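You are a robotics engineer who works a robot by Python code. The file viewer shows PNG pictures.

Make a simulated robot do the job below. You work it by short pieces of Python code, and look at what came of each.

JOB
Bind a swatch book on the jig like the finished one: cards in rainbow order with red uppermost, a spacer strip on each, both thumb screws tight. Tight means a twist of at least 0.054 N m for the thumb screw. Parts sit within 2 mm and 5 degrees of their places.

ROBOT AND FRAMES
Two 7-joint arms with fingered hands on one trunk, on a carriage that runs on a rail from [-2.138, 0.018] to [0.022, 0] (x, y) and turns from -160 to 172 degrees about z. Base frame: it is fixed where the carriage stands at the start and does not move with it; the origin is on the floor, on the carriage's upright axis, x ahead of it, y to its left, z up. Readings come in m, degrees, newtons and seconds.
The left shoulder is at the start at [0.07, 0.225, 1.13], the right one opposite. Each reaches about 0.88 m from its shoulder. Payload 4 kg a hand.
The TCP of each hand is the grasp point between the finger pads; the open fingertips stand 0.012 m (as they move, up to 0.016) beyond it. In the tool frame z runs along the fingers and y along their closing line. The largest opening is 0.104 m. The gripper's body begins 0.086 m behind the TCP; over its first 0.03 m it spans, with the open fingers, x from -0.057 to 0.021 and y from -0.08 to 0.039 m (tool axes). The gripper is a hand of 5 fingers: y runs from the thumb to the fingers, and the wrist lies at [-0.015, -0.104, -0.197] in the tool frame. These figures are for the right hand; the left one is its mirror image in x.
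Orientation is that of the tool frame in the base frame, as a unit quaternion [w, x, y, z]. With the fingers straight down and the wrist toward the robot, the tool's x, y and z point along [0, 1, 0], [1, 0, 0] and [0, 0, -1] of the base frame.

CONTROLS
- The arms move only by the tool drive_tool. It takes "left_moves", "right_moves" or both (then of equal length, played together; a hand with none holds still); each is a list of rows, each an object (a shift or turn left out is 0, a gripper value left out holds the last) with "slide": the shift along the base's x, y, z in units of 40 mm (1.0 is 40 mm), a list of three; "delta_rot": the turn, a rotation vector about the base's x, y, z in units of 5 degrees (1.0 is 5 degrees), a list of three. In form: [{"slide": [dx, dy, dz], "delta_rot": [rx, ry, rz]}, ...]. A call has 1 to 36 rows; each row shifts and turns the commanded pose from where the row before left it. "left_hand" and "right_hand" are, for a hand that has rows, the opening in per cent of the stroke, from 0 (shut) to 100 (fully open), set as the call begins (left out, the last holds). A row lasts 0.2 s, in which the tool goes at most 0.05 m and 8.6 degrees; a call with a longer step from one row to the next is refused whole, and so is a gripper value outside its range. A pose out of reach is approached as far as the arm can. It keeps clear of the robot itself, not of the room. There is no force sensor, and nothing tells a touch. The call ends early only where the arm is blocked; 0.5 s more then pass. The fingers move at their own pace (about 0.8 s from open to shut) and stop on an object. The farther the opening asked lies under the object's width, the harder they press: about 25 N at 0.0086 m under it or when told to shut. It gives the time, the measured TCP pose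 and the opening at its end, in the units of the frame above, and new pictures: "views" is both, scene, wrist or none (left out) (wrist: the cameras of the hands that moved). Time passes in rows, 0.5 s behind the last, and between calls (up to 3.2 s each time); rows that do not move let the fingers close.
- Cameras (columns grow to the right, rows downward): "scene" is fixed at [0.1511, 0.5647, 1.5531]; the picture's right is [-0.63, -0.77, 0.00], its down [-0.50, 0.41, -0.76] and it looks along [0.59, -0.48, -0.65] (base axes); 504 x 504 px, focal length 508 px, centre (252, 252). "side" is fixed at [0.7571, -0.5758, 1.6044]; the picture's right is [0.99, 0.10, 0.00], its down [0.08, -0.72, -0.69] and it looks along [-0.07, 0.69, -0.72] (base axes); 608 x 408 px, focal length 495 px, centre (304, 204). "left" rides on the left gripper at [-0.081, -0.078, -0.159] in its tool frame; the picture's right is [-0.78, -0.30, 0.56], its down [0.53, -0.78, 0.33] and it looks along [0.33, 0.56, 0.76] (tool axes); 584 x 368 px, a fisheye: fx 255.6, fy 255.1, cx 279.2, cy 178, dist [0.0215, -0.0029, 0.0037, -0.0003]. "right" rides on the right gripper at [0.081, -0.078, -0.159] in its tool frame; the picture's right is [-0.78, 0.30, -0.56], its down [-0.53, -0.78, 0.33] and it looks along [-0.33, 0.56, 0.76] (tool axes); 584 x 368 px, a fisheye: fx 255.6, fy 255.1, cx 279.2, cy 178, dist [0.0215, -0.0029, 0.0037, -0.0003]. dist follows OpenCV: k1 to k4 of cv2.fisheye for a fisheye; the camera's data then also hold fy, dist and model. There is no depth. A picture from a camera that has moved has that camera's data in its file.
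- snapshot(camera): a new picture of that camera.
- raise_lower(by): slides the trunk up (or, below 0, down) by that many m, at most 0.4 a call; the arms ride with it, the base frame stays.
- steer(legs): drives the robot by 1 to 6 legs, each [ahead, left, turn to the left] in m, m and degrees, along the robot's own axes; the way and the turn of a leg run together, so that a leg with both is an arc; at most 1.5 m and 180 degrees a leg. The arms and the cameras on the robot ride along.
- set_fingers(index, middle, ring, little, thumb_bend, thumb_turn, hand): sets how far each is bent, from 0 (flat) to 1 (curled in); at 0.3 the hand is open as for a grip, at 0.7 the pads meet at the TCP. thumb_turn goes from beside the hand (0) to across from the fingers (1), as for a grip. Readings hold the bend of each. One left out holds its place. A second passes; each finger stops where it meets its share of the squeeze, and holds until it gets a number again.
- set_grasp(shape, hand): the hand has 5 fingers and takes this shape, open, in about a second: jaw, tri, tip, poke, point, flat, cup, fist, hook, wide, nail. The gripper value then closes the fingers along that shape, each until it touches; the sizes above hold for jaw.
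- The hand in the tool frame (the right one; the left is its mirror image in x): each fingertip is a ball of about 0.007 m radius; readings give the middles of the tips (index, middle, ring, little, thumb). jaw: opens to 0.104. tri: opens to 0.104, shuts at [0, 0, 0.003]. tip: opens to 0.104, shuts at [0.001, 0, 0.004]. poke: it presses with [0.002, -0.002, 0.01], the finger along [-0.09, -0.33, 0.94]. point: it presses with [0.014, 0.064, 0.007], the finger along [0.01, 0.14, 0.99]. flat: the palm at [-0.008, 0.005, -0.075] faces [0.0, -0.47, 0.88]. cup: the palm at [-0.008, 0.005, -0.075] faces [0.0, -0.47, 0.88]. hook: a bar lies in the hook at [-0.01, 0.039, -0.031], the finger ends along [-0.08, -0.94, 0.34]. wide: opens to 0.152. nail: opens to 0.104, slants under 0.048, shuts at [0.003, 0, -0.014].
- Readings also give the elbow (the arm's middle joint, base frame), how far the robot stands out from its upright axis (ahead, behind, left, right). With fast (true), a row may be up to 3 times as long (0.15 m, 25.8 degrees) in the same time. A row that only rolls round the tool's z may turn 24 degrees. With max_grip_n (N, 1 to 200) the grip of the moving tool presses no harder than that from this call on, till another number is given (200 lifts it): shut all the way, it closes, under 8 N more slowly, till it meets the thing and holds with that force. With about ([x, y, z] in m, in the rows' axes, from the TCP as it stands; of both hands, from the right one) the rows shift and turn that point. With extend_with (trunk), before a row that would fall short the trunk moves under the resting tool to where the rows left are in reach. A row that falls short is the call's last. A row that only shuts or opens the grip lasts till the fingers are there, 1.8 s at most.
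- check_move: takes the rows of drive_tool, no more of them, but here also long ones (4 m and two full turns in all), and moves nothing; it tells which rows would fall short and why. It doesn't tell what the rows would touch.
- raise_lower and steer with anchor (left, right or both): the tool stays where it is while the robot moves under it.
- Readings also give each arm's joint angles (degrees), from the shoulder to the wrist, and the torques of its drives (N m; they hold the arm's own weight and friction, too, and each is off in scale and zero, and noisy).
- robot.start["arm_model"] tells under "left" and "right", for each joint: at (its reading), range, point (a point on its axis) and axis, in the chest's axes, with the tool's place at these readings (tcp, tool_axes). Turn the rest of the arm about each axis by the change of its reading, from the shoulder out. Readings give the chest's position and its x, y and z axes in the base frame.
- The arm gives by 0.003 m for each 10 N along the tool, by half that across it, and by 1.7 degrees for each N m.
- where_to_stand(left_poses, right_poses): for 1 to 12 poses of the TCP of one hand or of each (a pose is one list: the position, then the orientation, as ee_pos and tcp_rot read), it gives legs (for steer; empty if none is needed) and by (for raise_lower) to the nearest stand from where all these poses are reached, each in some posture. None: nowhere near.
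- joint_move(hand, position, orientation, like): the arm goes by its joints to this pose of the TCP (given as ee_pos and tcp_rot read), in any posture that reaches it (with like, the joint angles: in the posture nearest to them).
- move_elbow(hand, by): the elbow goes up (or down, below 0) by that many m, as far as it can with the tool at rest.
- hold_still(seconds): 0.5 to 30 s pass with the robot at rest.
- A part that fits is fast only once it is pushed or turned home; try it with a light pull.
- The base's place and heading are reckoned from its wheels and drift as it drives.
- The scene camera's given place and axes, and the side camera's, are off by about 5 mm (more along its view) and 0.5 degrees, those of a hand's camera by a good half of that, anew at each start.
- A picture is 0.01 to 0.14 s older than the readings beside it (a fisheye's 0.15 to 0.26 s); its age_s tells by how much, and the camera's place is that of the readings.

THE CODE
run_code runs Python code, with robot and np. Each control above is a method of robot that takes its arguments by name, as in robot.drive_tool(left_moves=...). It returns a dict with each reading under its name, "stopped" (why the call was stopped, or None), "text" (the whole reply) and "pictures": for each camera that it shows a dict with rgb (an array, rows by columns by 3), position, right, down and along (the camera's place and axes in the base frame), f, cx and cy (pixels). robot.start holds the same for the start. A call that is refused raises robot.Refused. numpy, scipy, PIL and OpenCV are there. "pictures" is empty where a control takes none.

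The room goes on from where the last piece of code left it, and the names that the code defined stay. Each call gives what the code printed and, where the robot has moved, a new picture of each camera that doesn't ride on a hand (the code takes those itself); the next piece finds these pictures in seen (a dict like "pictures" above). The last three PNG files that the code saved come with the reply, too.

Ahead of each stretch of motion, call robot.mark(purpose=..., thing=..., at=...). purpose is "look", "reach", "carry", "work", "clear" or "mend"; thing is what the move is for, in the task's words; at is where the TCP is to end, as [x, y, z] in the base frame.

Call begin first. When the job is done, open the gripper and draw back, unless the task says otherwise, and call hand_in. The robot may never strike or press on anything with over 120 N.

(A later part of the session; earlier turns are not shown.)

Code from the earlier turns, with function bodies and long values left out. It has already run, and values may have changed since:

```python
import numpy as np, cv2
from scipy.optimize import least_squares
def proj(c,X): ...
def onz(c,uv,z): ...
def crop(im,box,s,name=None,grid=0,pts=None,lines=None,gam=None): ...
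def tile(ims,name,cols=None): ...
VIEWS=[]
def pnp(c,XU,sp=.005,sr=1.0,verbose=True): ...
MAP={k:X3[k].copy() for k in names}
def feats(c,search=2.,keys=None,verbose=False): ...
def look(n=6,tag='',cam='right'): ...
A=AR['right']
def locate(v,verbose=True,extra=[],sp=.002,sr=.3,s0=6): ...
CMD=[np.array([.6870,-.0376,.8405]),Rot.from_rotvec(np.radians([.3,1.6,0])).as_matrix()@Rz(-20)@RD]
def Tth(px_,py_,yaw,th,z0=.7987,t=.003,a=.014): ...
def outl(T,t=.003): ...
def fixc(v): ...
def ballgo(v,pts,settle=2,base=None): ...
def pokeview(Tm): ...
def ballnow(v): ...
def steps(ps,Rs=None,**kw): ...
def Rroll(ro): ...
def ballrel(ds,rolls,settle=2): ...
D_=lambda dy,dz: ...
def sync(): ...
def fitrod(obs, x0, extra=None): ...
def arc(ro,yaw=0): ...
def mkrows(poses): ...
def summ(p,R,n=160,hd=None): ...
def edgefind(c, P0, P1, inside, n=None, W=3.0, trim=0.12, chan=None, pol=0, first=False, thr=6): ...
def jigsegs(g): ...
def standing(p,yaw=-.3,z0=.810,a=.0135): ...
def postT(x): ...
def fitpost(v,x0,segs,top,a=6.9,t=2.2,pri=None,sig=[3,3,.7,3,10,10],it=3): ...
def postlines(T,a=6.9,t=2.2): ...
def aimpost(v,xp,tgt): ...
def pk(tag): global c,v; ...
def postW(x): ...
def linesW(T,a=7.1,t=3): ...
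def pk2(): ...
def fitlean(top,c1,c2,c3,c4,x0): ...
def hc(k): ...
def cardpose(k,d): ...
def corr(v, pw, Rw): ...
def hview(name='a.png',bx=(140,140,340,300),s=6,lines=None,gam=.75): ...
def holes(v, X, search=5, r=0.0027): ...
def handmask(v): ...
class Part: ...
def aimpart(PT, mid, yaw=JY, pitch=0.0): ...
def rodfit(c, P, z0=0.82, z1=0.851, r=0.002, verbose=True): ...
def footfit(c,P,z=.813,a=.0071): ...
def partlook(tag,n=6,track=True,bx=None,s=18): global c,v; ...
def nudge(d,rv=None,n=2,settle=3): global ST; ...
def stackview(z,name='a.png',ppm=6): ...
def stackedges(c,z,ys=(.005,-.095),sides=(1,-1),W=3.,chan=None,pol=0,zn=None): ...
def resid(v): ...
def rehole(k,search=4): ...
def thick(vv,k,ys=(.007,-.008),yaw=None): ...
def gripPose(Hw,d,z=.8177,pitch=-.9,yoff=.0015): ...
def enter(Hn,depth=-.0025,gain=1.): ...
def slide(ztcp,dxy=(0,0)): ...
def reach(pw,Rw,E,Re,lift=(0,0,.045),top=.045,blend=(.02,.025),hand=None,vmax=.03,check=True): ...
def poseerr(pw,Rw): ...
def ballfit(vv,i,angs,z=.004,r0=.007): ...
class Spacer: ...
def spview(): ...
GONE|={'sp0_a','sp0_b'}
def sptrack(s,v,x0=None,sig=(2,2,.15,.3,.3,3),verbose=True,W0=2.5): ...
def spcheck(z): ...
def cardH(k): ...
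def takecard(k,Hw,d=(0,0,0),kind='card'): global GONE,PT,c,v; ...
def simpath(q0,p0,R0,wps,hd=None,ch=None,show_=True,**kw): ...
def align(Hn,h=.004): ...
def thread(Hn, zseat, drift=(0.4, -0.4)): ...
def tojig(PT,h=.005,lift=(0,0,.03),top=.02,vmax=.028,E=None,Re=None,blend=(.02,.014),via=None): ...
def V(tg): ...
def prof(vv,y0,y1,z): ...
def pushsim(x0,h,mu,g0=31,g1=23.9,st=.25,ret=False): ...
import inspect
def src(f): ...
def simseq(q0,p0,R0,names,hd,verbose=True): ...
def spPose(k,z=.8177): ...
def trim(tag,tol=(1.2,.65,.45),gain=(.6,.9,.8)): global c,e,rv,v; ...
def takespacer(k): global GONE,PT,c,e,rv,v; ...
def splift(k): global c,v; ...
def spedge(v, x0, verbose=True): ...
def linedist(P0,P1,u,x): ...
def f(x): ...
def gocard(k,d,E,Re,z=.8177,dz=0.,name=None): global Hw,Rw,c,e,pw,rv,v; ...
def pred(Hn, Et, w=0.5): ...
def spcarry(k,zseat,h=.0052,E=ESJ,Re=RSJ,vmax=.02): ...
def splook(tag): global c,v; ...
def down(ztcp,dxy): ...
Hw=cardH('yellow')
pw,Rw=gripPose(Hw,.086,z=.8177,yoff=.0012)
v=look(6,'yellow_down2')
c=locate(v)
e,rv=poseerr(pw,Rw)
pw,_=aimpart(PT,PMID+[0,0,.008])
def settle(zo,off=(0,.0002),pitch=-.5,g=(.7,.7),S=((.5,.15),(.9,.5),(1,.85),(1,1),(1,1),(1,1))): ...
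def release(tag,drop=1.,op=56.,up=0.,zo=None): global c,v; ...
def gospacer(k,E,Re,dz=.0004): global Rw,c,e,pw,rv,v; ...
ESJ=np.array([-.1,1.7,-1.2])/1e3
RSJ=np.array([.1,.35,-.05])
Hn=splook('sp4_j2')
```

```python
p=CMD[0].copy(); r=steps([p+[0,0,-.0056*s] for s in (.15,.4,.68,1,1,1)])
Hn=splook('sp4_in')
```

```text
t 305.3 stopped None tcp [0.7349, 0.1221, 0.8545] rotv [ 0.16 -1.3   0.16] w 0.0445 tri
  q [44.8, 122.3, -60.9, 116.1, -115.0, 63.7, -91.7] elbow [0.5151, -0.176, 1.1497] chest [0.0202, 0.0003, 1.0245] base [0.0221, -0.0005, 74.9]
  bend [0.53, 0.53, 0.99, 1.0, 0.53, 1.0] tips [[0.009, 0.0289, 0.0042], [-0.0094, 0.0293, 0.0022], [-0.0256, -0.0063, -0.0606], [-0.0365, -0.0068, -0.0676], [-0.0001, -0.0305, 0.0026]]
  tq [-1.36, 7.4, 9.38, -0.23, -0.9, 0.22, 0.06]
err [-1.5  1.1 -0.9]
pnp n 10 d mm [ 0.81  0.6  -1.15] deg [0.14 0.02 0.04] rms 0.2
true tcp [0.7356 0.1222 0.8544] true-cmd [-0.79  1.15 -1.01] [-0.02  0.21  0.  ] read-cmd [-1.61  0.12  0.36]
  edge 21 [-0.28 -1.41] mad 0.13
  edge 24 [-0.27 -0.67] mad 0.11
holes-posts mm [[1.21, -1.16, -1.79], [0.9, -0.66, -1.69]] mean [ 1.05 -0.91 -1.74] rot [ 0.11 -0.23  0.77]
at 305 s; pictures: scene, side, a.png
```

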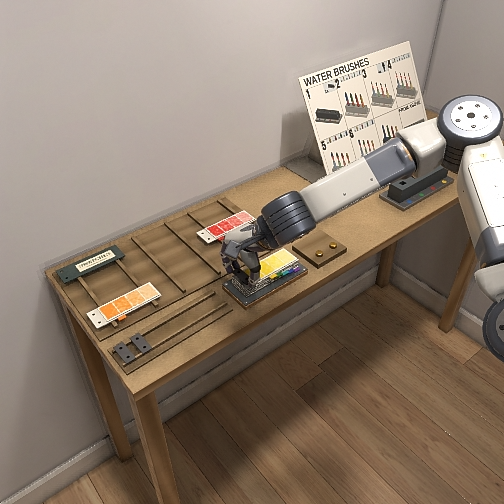

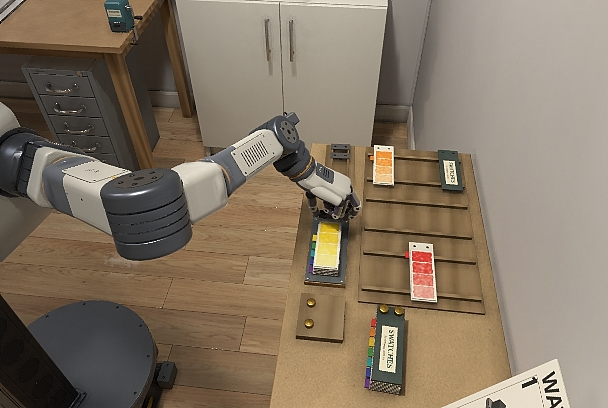

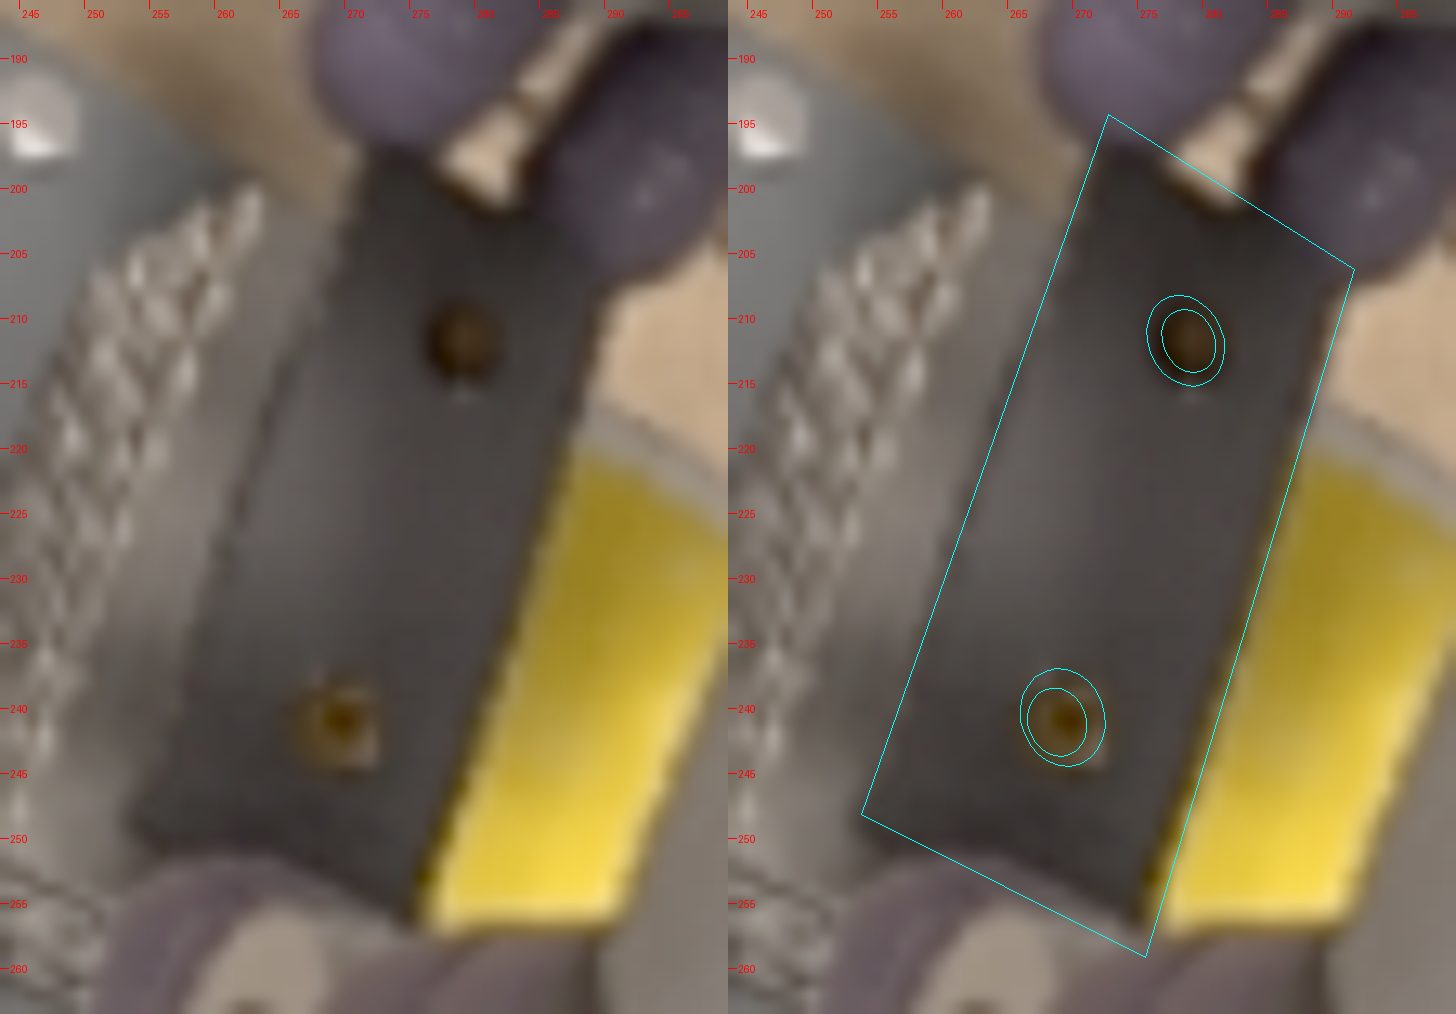

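```python
r=down(.8457,(-.8,.7))
Hn=splook('sp4_seat')
if abs(Hn[:,2].mean()-.8431)<.0016:
    robot.mark(purpose='clear',thing='spacer strip',at=[float(x) for x in v['ptrue']])
    release('sp4_rel'); spcheck(.8425)
```

```text
t 306.4 stopped None tcp [0.7353, 0.1225, 0.8464] rotv [ 0.16 -1.3   0.16] w 0.0445 tri
  q [45.3, 121.7, -62.0, 116.4, -116.1, 63.7, -90.9] elbow [0.517, -0.1774, 1.1423] chest [0.0207, -0.0, 1.0214] base [0.0221, -0.0005, 74.9]
  bend [0.53, 0.53, 0.99, 1.0, 0.53, 1.0] tips [[0.009, 0.0289, 0.0042], [-0.0094, 0.0293, 0.0022], [-0.0255, -0.0041, -0.061], [-0.0365, -0.0068, -0.0676], [-0.0001, -0.0305, 0.0026]]
  tq [-1.36, 7.45, 9.34, 0.07, -0.89, 0.13, 0.09]
err [-0.3  0.8 -0.3]
pnp n 10 d mm [ 0.16  0.19 -1.05] deg [0.12 0.13 0.04] rms 0.3
true tcp [0.7346 0.1236 0.8448] true-cmd [-0.95  1.89 -1.94] [-0.02  0.29  0.03] read-cmd [-0.82  1.3  -0.54]
  edge 24 [-0.39  0.04] mad 0.14
  edge 24 [-2.06  0.4 ] mad 0.17
EDGES DISAGREE
holes-posts mm [[0.25, 0.27, -11.41], [-0.06, 0.79, -11.35]] mean [  0.1    0.53 -11.38] rot [ 0.12 -0.14  0.8 ]
t 308.0 stopped None tcp [0.7354, 0.1224, 0.8464] rotv [ 0.16 -1.3   0.16] w 0.0587 tri
  q [45.3, 121.7, -62.0, 116.4, -116.1, 63.7, -90.9] elbow [0.517, -0.1774, 1.1423] chest [0.0208, -0.0, 1.0214] base [0.0221, -0.0005, 74.9]
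  bend [0.47, 0.48, 0.95, 0.97, 0.47, 1.0] tips [[0.009, 0.0358, 0.0037], [-0.0097, 0.0361, 0.0044], [-0.0249, -0.0069, -0.0567], [-0.0368, -0.009, -0.0613], [-0.0006, -0.0369, 0.0034]]
  tq [-0.79, 7.57, 9.82, -0.89, -0.81, 0.16, -0.08]
err [-0.2  0.7 -0.3]
pnp n 9 d mm [-0.14  0.45 -1.06] deg [0.08 0.09 0.01] rms 0.15
true tcp [0.7345 0.1236 0.8449] true-cmd [-1.09  1.88 -1.83] [-0.06  0.25 -0.  ] read-cmd [-0.7   1.18 -0.52]
at 308 s; pictures: scene, side, a.png
```

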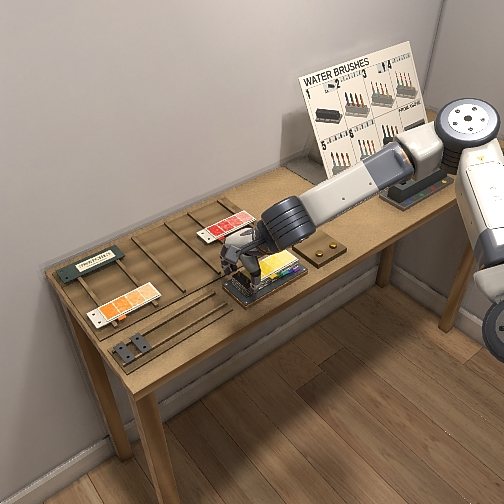

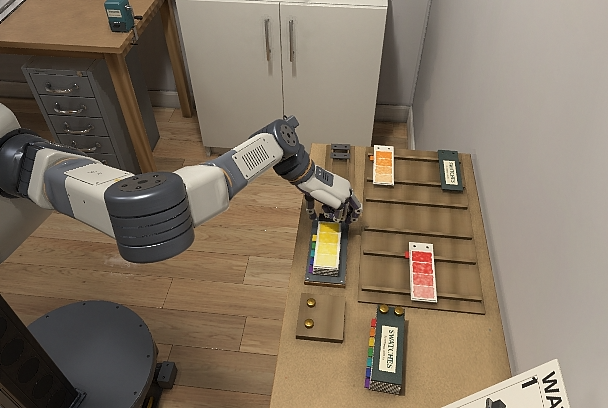

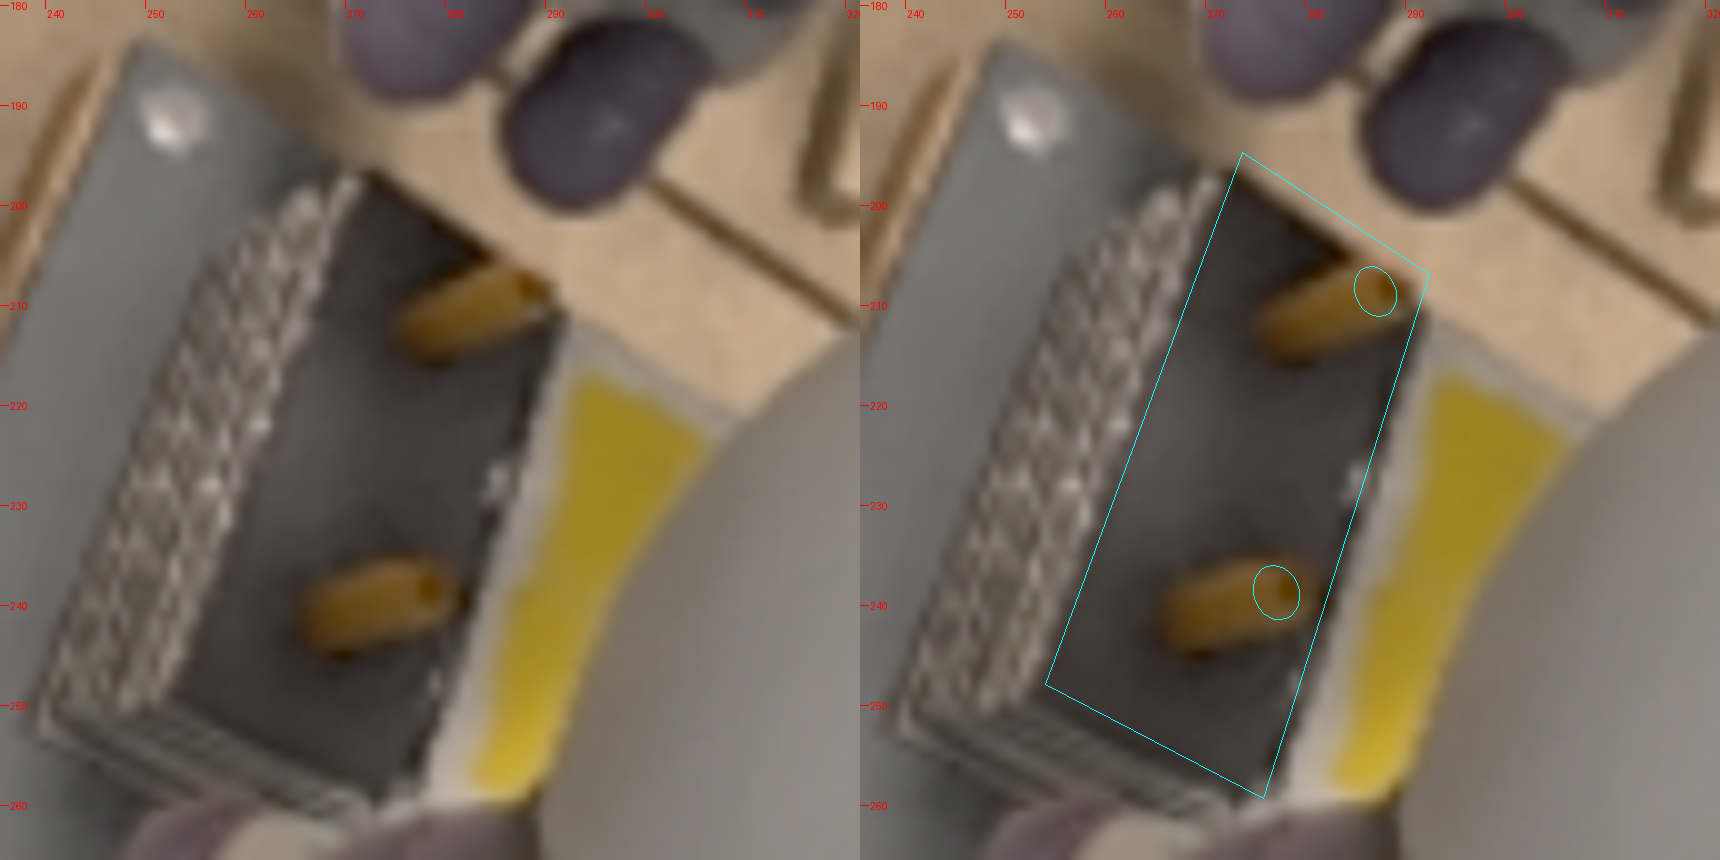

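```python
def gocard(k,d,E,Re,z=.8177,dz=.0004,name=None):
    global v,c,pw,Rw,e,rv,Hw
    Hw=cardH(k); pw,Rw=gripPose(Hw,d,z=z,yoff=.0012); lift=(0,0,max(.02,.875-CMD[0][2]))
    o=simpath(ST['right_joint angles'],CMD[0],CMD[1],[(CMD[0]+lift,None),(pw+[0,0,.05],Rw),(pw,Rw)],show_=False,vmax=.03,blend=(.012,.025)); Q=np.array([x[0] for x in o])
    mar=np.minimum(Q-A.rng[:,0],A.rng[:,1]-Q).min(0); print('margins',mar.round(0),'end',Q[-1].round(0),'maxstep',np.abs(np.diff(Q,axis=0)).max().round(0),'elbow',o[-1][1].round(2)); assert mar.min()>3
    robot.mark(purpose='reach',thing=name or k+' card',at=[float(x) for x in pw])
    r=reach(pw+[0,0,dz],Rw,E,Re,lift=lift,top=.05,blend=(.012,.025))
    v=look(6,k+'_down'); c=locate(v); e,rv=poseerr(pw,Rw); hview(bx=(140,100,380,320),s=5); resid(v)
gocard('orange',.071,(0.,2.3,-1.7),(.15,.2,.1))
```

```text
margins [104.  24.  86.  28.  20.  24.  53.] end [  49.   70.  -32.   68. -144.   85. -117.] maxstep 9.0 elbow [0.59 0.03 0.95]
t 310.9 stopped None tcp [0.8469, 0.3166, 0.8184] rotv [-0.32 -1.13 -0.89] w 0.0587 tri
  q [48.3, 70.1, -31.7, 69.4, -143.6, 85.6, -116.4] elbow [0.5871, 0.0248, 0.9538] chest [0.0209, 0.0001, 1.0249] base [0.0221, -0.0005, 74.9]
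  bend [0.47, 0.48, 0.95, 0.97, 0.47, 1.0] tips [[0.009, 0.0358, 0.0037], [-0.0097, 0.0361, 0.0044], [-0.0249, -0.0069, -0.0567], [-0.0368, -0.0085, -0.0619], [-0.0006, -0.0369, 0.0034]]
  tq [10.91, 8.27, 8.71, 4.97, -0.82, -0.05, 0.03]
  rows 14 err mm [-2.1 -0.1 -1.4] deg [-0.17 -0.03  0.11]
pnp n 4 d mm [ 0.35  1.41 -1.71] deg [0.09 0.16 0.01] rms 0.11
true tcp [0.847  0.3185 0.8179] true-cmd [-2.    1.77 -1.9 ] [0.12 0.25 0.18] read-cmd [-1.91  0.09  0.17]
pose err mm [-2.   -0.53  0.2 ] deg [-0.03  0.05  0.08]
tips [[0.885, 0.3257, 0.8148], [0.885, 0.307, 0.8141], [0.8122, 0.3171, 0.814]]
{'orange_a': [0.01, 0.04], 'orange_b': [0.01, -0.04], 'front_a': [-0.24, -0.02], 'front_b': [0.2, 0.02]}
at 311 s; pictures: scene, side, a.png
```

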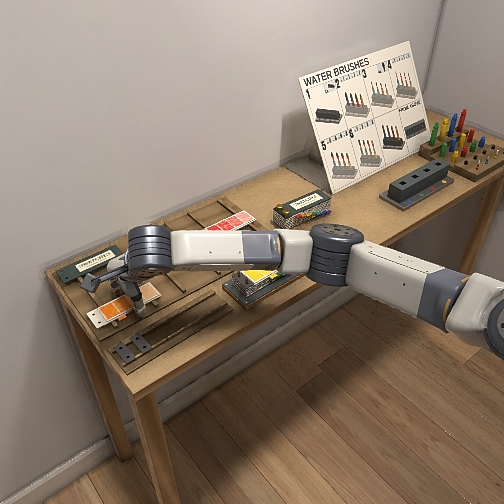

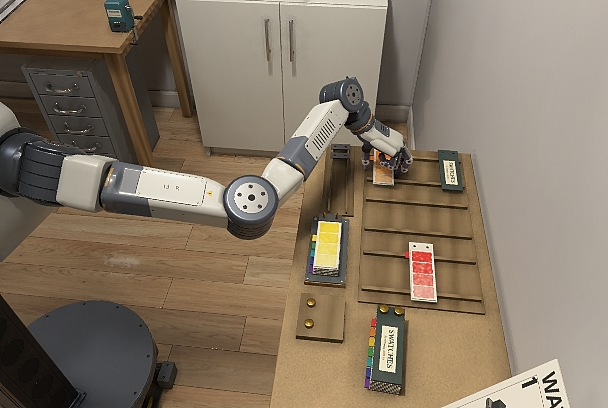

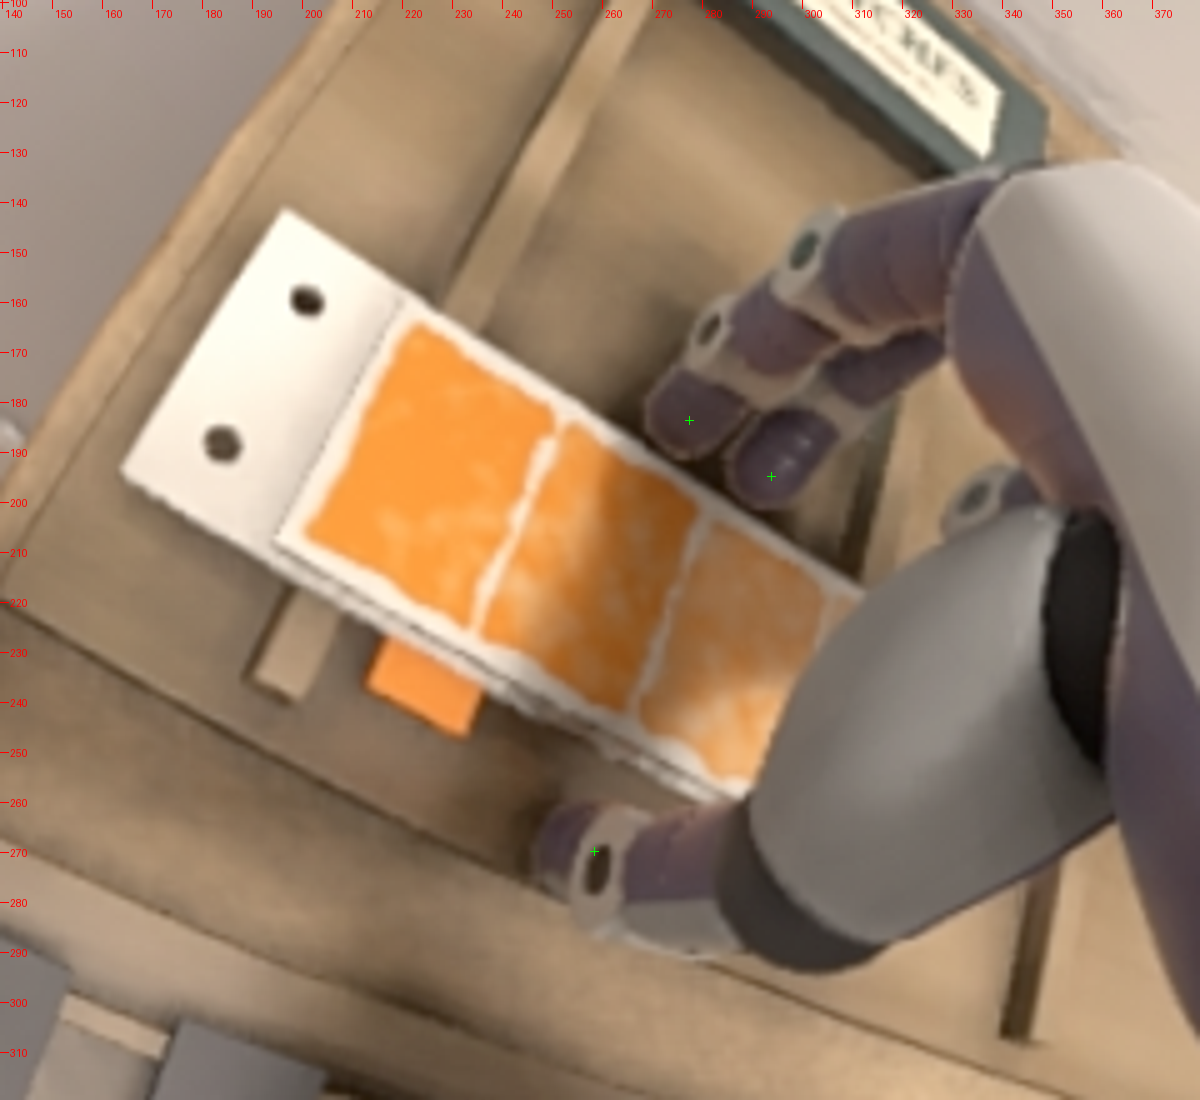

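```python
takecard('orange',Hw)
```

```text
t 312.3 stopped None tcp [0.847, 0.3166, 0.8187] rotv [-0.32 -1.13 -0.89] w 0.0445 tri
  q [48.4, 70.1, -31.7, 69.4, -143.6, 85.6, -116.4] elbow [0.5871, 0.0248, 0.9538] chest [0.0209, 0.0001, 1.0249] base [0.0221, -0.0005, 74.9]
  bend [0.53, 0.54, 0.99, 1.0, 0.53, 1.0] tips [[0.0093, 0.0293, 0.0042], [-0.0097, 0.0289, 0.0022], [-0.0236, -0.007, -0.0611], [-0.0361, -0.0075, -0.0665], [0.0, -0.0309, 0.0035]]
  tq [10.86, 8.4, 8.71, 5.12, -0.88, -0.02, -0.03]
err [-2.  -0.1 -1.1]
pnp n 2 d mm [ 0.12  0.46 -1.36] deg [0.04 0.3  0.25] rms 0.08
true tcp [0.8469 0.3177 0.8184] true-cmd [-2.12  0.96 -1.36] [0.09 0.37 0.42] read-cmd [-1.77  0.06  0.46]
track [ 0.08 -1.65 -0.   -0.56 -0.    0.31] sd [0.02 0.02 0.02 0.04 0.03 0.02] cc 0.993 holes(tool mm) [[71.7, -11.02, 2.01], [71.53, 14.98, 2.15]]
tips [[0.8783, 0.3254, 0.8146], [0.8777, 0.3064, 0.8166], [0.8181, 0.3167, 0.8146]]
at 312 s; pictures: scene, side, a.png
```

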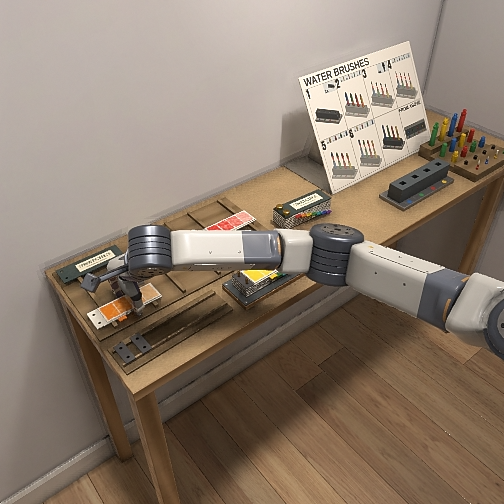

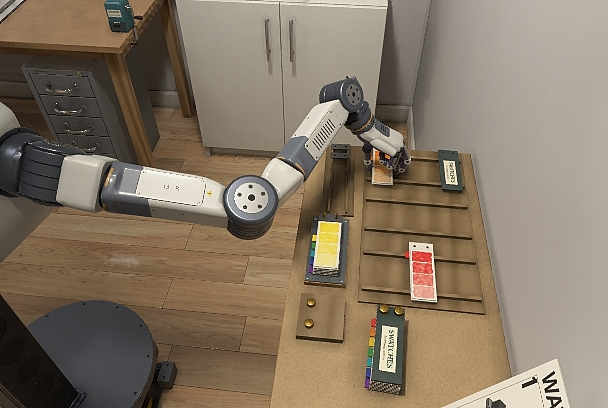

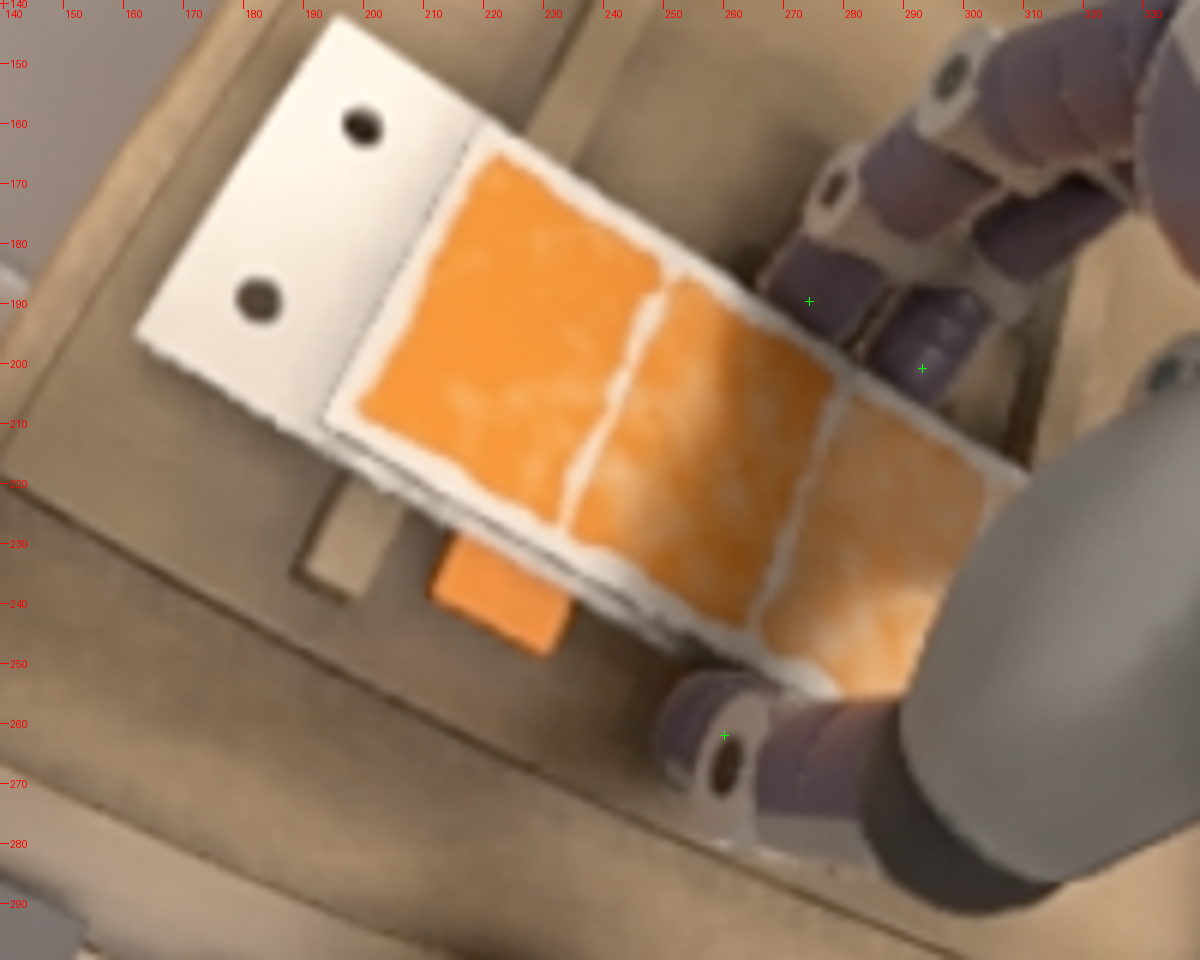

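```python
tile([crop(np.clip(V(t)['f32'],0,255).astype(np.uint8),(0,0,584,368),3,grid=20,gam=.8) for t in ('sp4_j2',)],'a.png')
tile([crop(np.clip(V(t)['f32'],0,255).astype(np.uint8),(0,0,584,368),3,grid=20,gam=.8) for t in ('green_j2',)],'b.png')
print([(x['tag'],len(x.get('obs',[]))) for x in VIEWS if 'pnp' in x][-70:])
print(V('sp4_j2').keys(), c.keys()); print({k:np.round(x,4).tolist() for k,x in MAP.items() if k not in GONE})
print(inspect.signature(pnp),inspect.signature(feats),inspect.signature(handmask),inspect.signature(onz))
```

```text
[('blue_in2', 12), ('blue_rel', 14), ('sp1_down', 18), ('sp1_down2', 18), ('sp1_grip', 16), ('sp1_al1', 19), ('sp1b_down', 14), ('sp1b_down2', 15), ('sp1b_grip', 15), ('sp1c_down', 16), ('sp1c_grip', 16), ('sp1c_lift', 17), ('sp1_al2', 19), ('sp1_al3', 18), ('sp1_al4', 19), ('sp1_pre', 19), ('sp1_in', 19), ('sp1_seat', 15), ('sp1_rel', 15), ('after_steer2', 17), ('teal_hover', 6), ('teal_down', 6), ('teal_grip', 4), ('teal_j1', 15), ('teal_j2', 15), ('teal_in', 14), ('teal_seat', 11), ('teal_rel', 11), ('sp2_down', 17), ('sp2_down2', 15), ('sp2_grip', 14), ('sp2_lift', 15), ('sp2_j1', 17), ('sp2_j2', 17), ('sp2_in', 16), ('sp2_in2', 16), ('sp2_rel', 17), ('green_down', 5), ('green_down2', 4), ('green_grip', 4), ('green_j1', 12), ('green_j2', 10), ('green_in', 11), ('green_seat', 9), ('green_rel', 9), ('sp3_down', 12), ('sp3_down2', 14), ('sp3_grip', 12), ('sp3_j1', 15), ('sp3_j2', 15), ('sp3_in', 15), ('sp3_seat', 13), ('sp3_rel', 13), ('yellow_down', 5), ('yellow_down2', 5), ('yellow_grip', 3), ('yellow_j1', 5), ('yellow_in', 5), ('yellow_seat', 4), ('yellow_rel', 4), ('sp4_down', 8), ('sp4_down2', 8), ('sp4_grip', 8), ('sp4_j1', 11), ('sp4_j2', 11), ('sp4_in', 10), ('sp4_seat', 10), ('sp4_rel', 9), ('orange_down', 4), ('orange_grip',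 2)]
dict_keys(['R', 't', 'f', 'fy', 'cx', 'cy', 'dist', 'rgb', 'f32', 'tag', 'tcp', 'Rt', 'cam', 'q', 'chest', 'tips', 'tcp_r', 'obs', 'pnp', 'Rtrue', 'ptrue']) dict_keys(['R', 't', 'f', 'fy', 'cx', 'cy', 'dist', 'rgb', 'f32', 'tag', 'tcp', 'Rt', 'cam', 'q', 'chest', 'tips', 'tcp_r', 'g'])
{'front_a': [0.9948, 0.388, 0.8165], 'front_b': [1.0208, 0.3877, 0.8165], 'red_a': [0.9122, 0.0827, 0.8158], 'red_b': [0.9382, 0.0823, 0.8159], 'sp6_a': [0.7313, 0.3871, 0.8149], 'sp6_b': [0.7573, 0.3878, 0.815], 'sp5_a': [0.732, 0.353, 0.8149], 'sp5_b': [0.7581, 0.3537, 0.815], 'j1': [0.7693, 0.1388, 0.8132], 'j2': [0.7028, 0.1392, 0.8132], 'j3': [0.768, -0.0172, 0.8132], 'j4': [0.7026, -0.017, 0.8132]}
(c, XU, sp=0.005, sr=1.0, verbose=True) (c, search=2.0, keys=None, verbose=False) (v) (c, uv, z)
at 312 s; pictures: a.png, b.png
```

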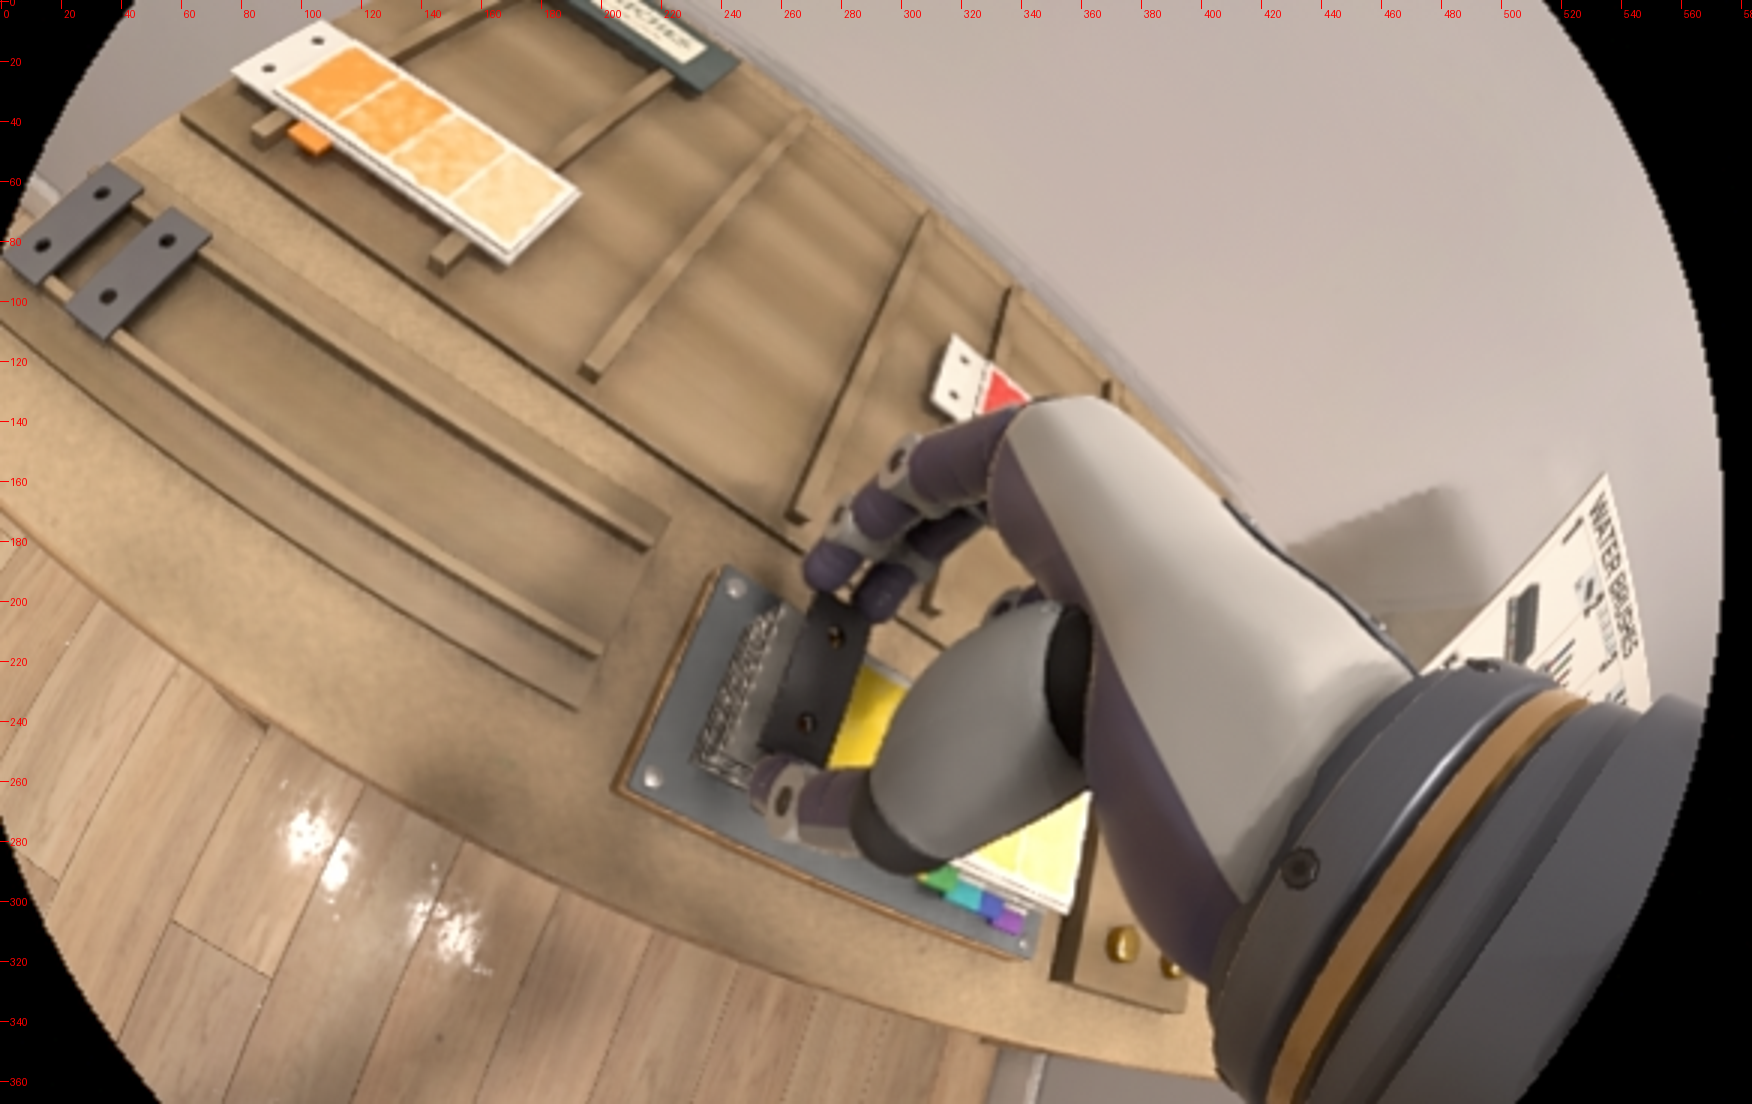

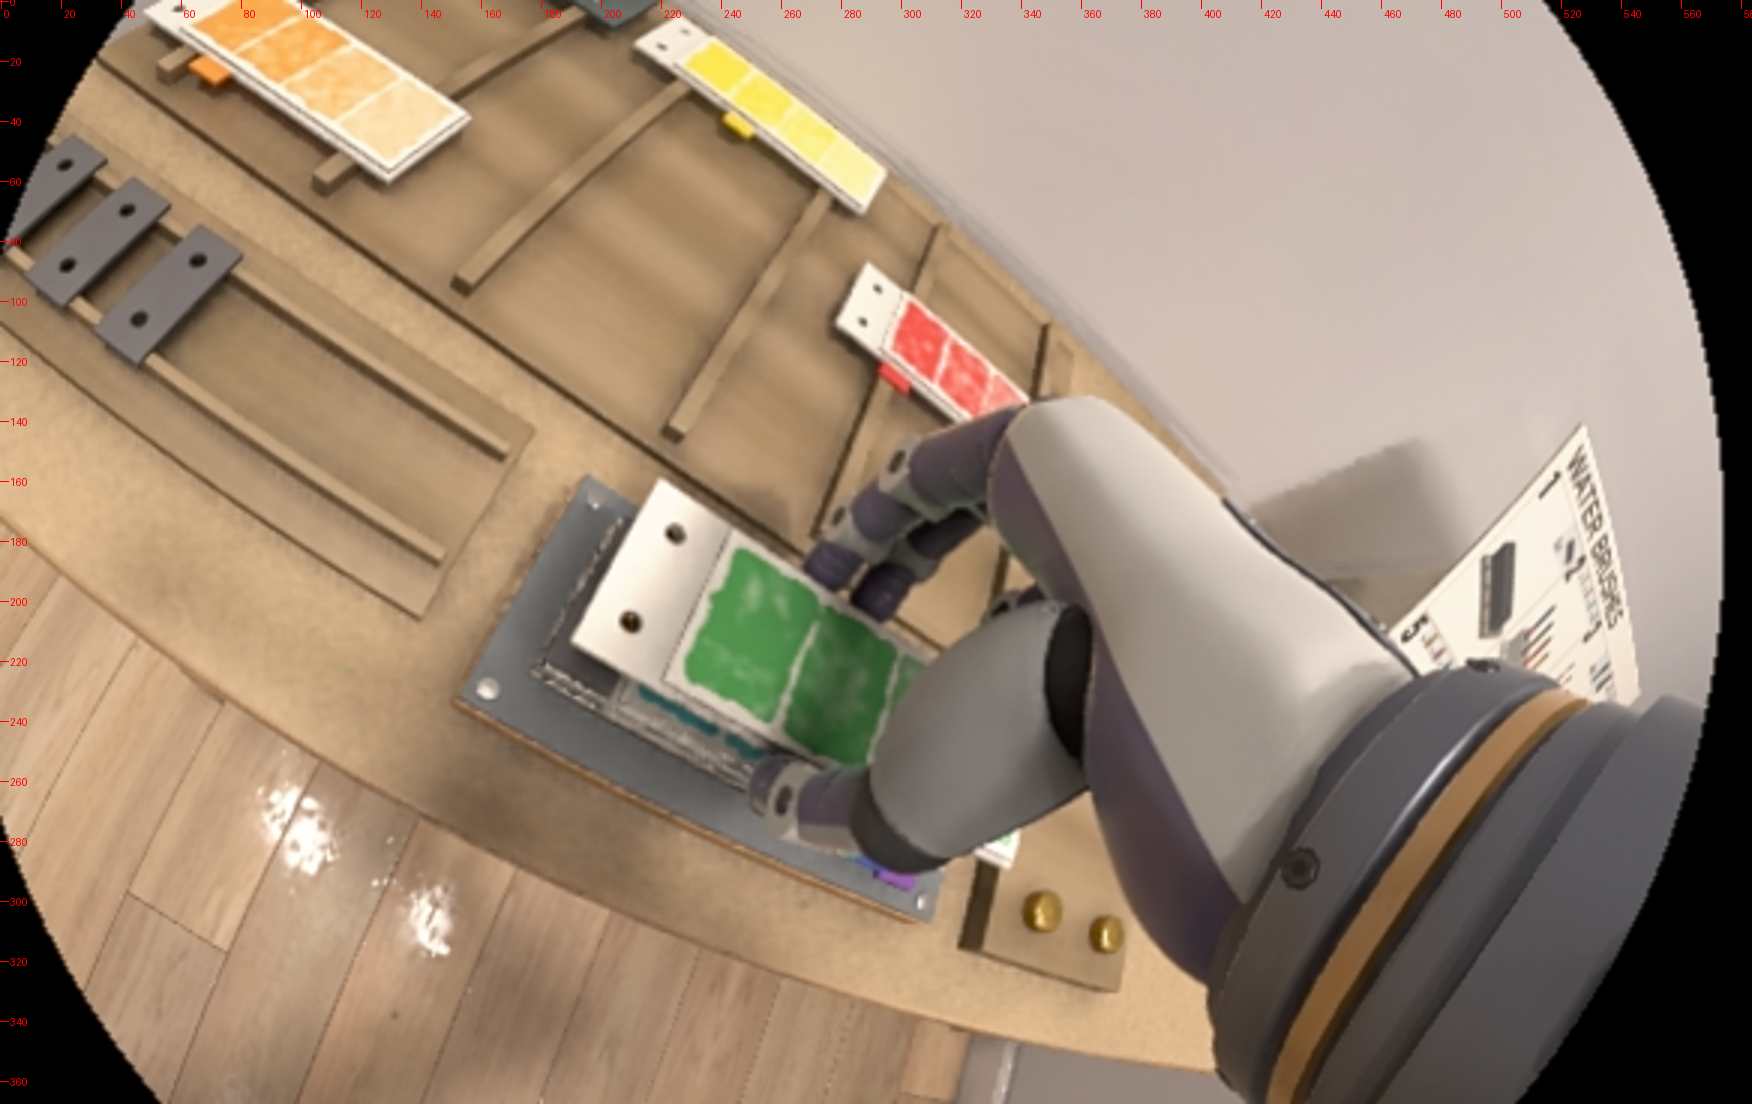

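```python
def lg(vv):
    if 'lg' not in vv: vv['lg']=np.log(vv['f32'].mean(2)+10).astype(np.float32); vv['hm']=handmask(vv)
    return vv['lg']
def wpatch(vv,cam,X,ax,half,step):
    s=np.arange(-half,half+1)*step; P=X+s[None,:,None]*ax[0]+s[:,None,None]*ax[1]
    u=proj(cam,P.reshape(-1,3)).reshape(len(s),len(s),2).astype(np.float32); g=lg(vv)
    if u.min()<2 or u[...,0].max()>581 or u[...,1].max()>365: return None
    ui=u.round().astype(int)
    if (vv['hm'][ui[...,1],ui[...,0]]==0).mean()>.03 or (g[ui[...,1],ui[...,0]]<np.log(14)).mean()>.01: return None
    p=cv2.remap(g,u[...,0],u[...,1],cv2.INTER_CUBIC); return cv2.GaussianBlur(p,(0,0),1.)
def hp(p): return p-cv2.GaussianBlur(p,(0,0),7,borderType=cv2.BORDER_REPLICATE)
def pmatch(ref,vv,cam,X,flat=True,search=3.,half=14):
    d=X-ref['pnp']['t']; step=np.linalg.norm(d)/255*.5; d=d/np.linalg.norm(d)
    if flat: a=np.r_[d[:2],0]; a/=np.linalg.norm(a); ax=np.array([a/max(abs(d[2]),.3),np.cross([0,0,1.],a)])
    else: a=np.cross([0,0,1.],d); a/=np.linalg.norm(a); ax=np.array([a,np.cross(d,a)])
    S=int(search*2); T=wpatch(ref,ref['pnp'],X,ax,half+3,step); I=wpatch(vv,cam,X,ax,half+S+3,step)
    if T is None or I is None: return None
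    gr=lambda p:np.dstack([cv2.Sobel(p,cv2.CV_32F,1,0),cv2.Sobel(p,cv2.CV_32F,0,1)])[3:-3,3:-3]
    C=cv2.matchTemplate(gr(I),gr(T),cv2.TM_CCORR_NORMED); j,i=np.unravel_index(C.argmax(),C.shape)
    if min(i,j)<1 or max(i,j)>2*S-1: return None
    g=np.array([C[j,i+1]-C[j,i-1],C[j+1,i]-C[j-1,i]])/2; hxy=(C[j+1,i+1]+C[j-1,i-1]-C[j+1,i-1]-C[j-1,i+1])/4
    H=np.array([[C[j,i+1]+C[j,i-1]-2*C[j,i],hxy],[hxy,C[j+1,i]+C[j-1,i]-2*C[j,i]]])
    if np.linalg.eigvalsh(-H).min()<.004: return None
    o=np.array([i-S,j-S])-np.linalg.solve(H,g)
    return proj(cam,X+step*(o@ax)),float(C[j,i])
seedv=V('sp4_j2')
seeds={'r1':((86,43),.81),'r2':((145,88),.81),'r3':((196,125),.81),'r4':((264,171),.81),'r5':((309,202),.81),'f4':((307,72),.81),'f5':((337,96),.81),'f6':((369,127),.81),'t1':((62,40),.803),
 's1':((215,181),.81),'s2':((198,217),.81),'s3':((222,172),.803),'s4':((191,235),.802),'g1':((242,191),.813),'g2':((207,262),.81),'g3':((342,317),.812),'b1':((353,324),.805),'b2':((393,335),.808),
 'fl1':((58,307),0.),'fl2':((90,325),0.)}
REFS=[x for x in VIEWS if 'pnp' in x and len(x.get('obs',[]))>=10 and x['cam']=='right' and x['tag'].split('_')[0] in ('sp1','sp2','sp3','sp4','teal','green','blue','after','sp1b','sp1c','sp0','purple') and x['tag']!='after_steer']
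print(len(REFS))
LM={}
for k,(uv,z) in seeds.items():
    X=onz(seedv['pnp'],np.array(uv,float),z); cs=seedv['pnp']; ray=X-cs['t']; obs=[]
    for lim in (.03,.075,.2):
        obs=[]
        for x in REFS:
            if x is seedv or np.linalg.norm(x['pnp']['t']-cs['t'])>lim: continue
            m=pmatch(seedv,x,x['pnp'],X,search=3)
            if m and m[1]>.8: obs.append((x,m[0]))
        if len(obs)<3: break
        f=lambda s:np.r_[np.concatenate([proj(x['pnp'],cs['t']+ray*s[0])-u for x,u in obs])/.3,(s[0]-1)/.03]
        o=least_squares(f,[1.],loss='soft_l1'); X=cs['t']+ray*o.x[0]
    if len(obs)>=3: LM[k]=(X,True); print(k,X.round(4),len(obs),'rms %.2f'%(np.sqrt(np.mean(o.fun**2))*.3))
    else: print(k,'lost')
```

```text
73
r1 [0.8149 0.3691 0.8125] 54 rms 0.18
Traceback (most recent call last):
  File "code234", line 34, in <module>
    X=onz(seedv['pnp'],np.array(uv,float),z); cs=seedv['pnp']; ray=X-cs['t']; obs=[]
TypeError: 'numpy.ndarray' object is not callable
at 312 s; pictures: none, as the robot has not moved
```

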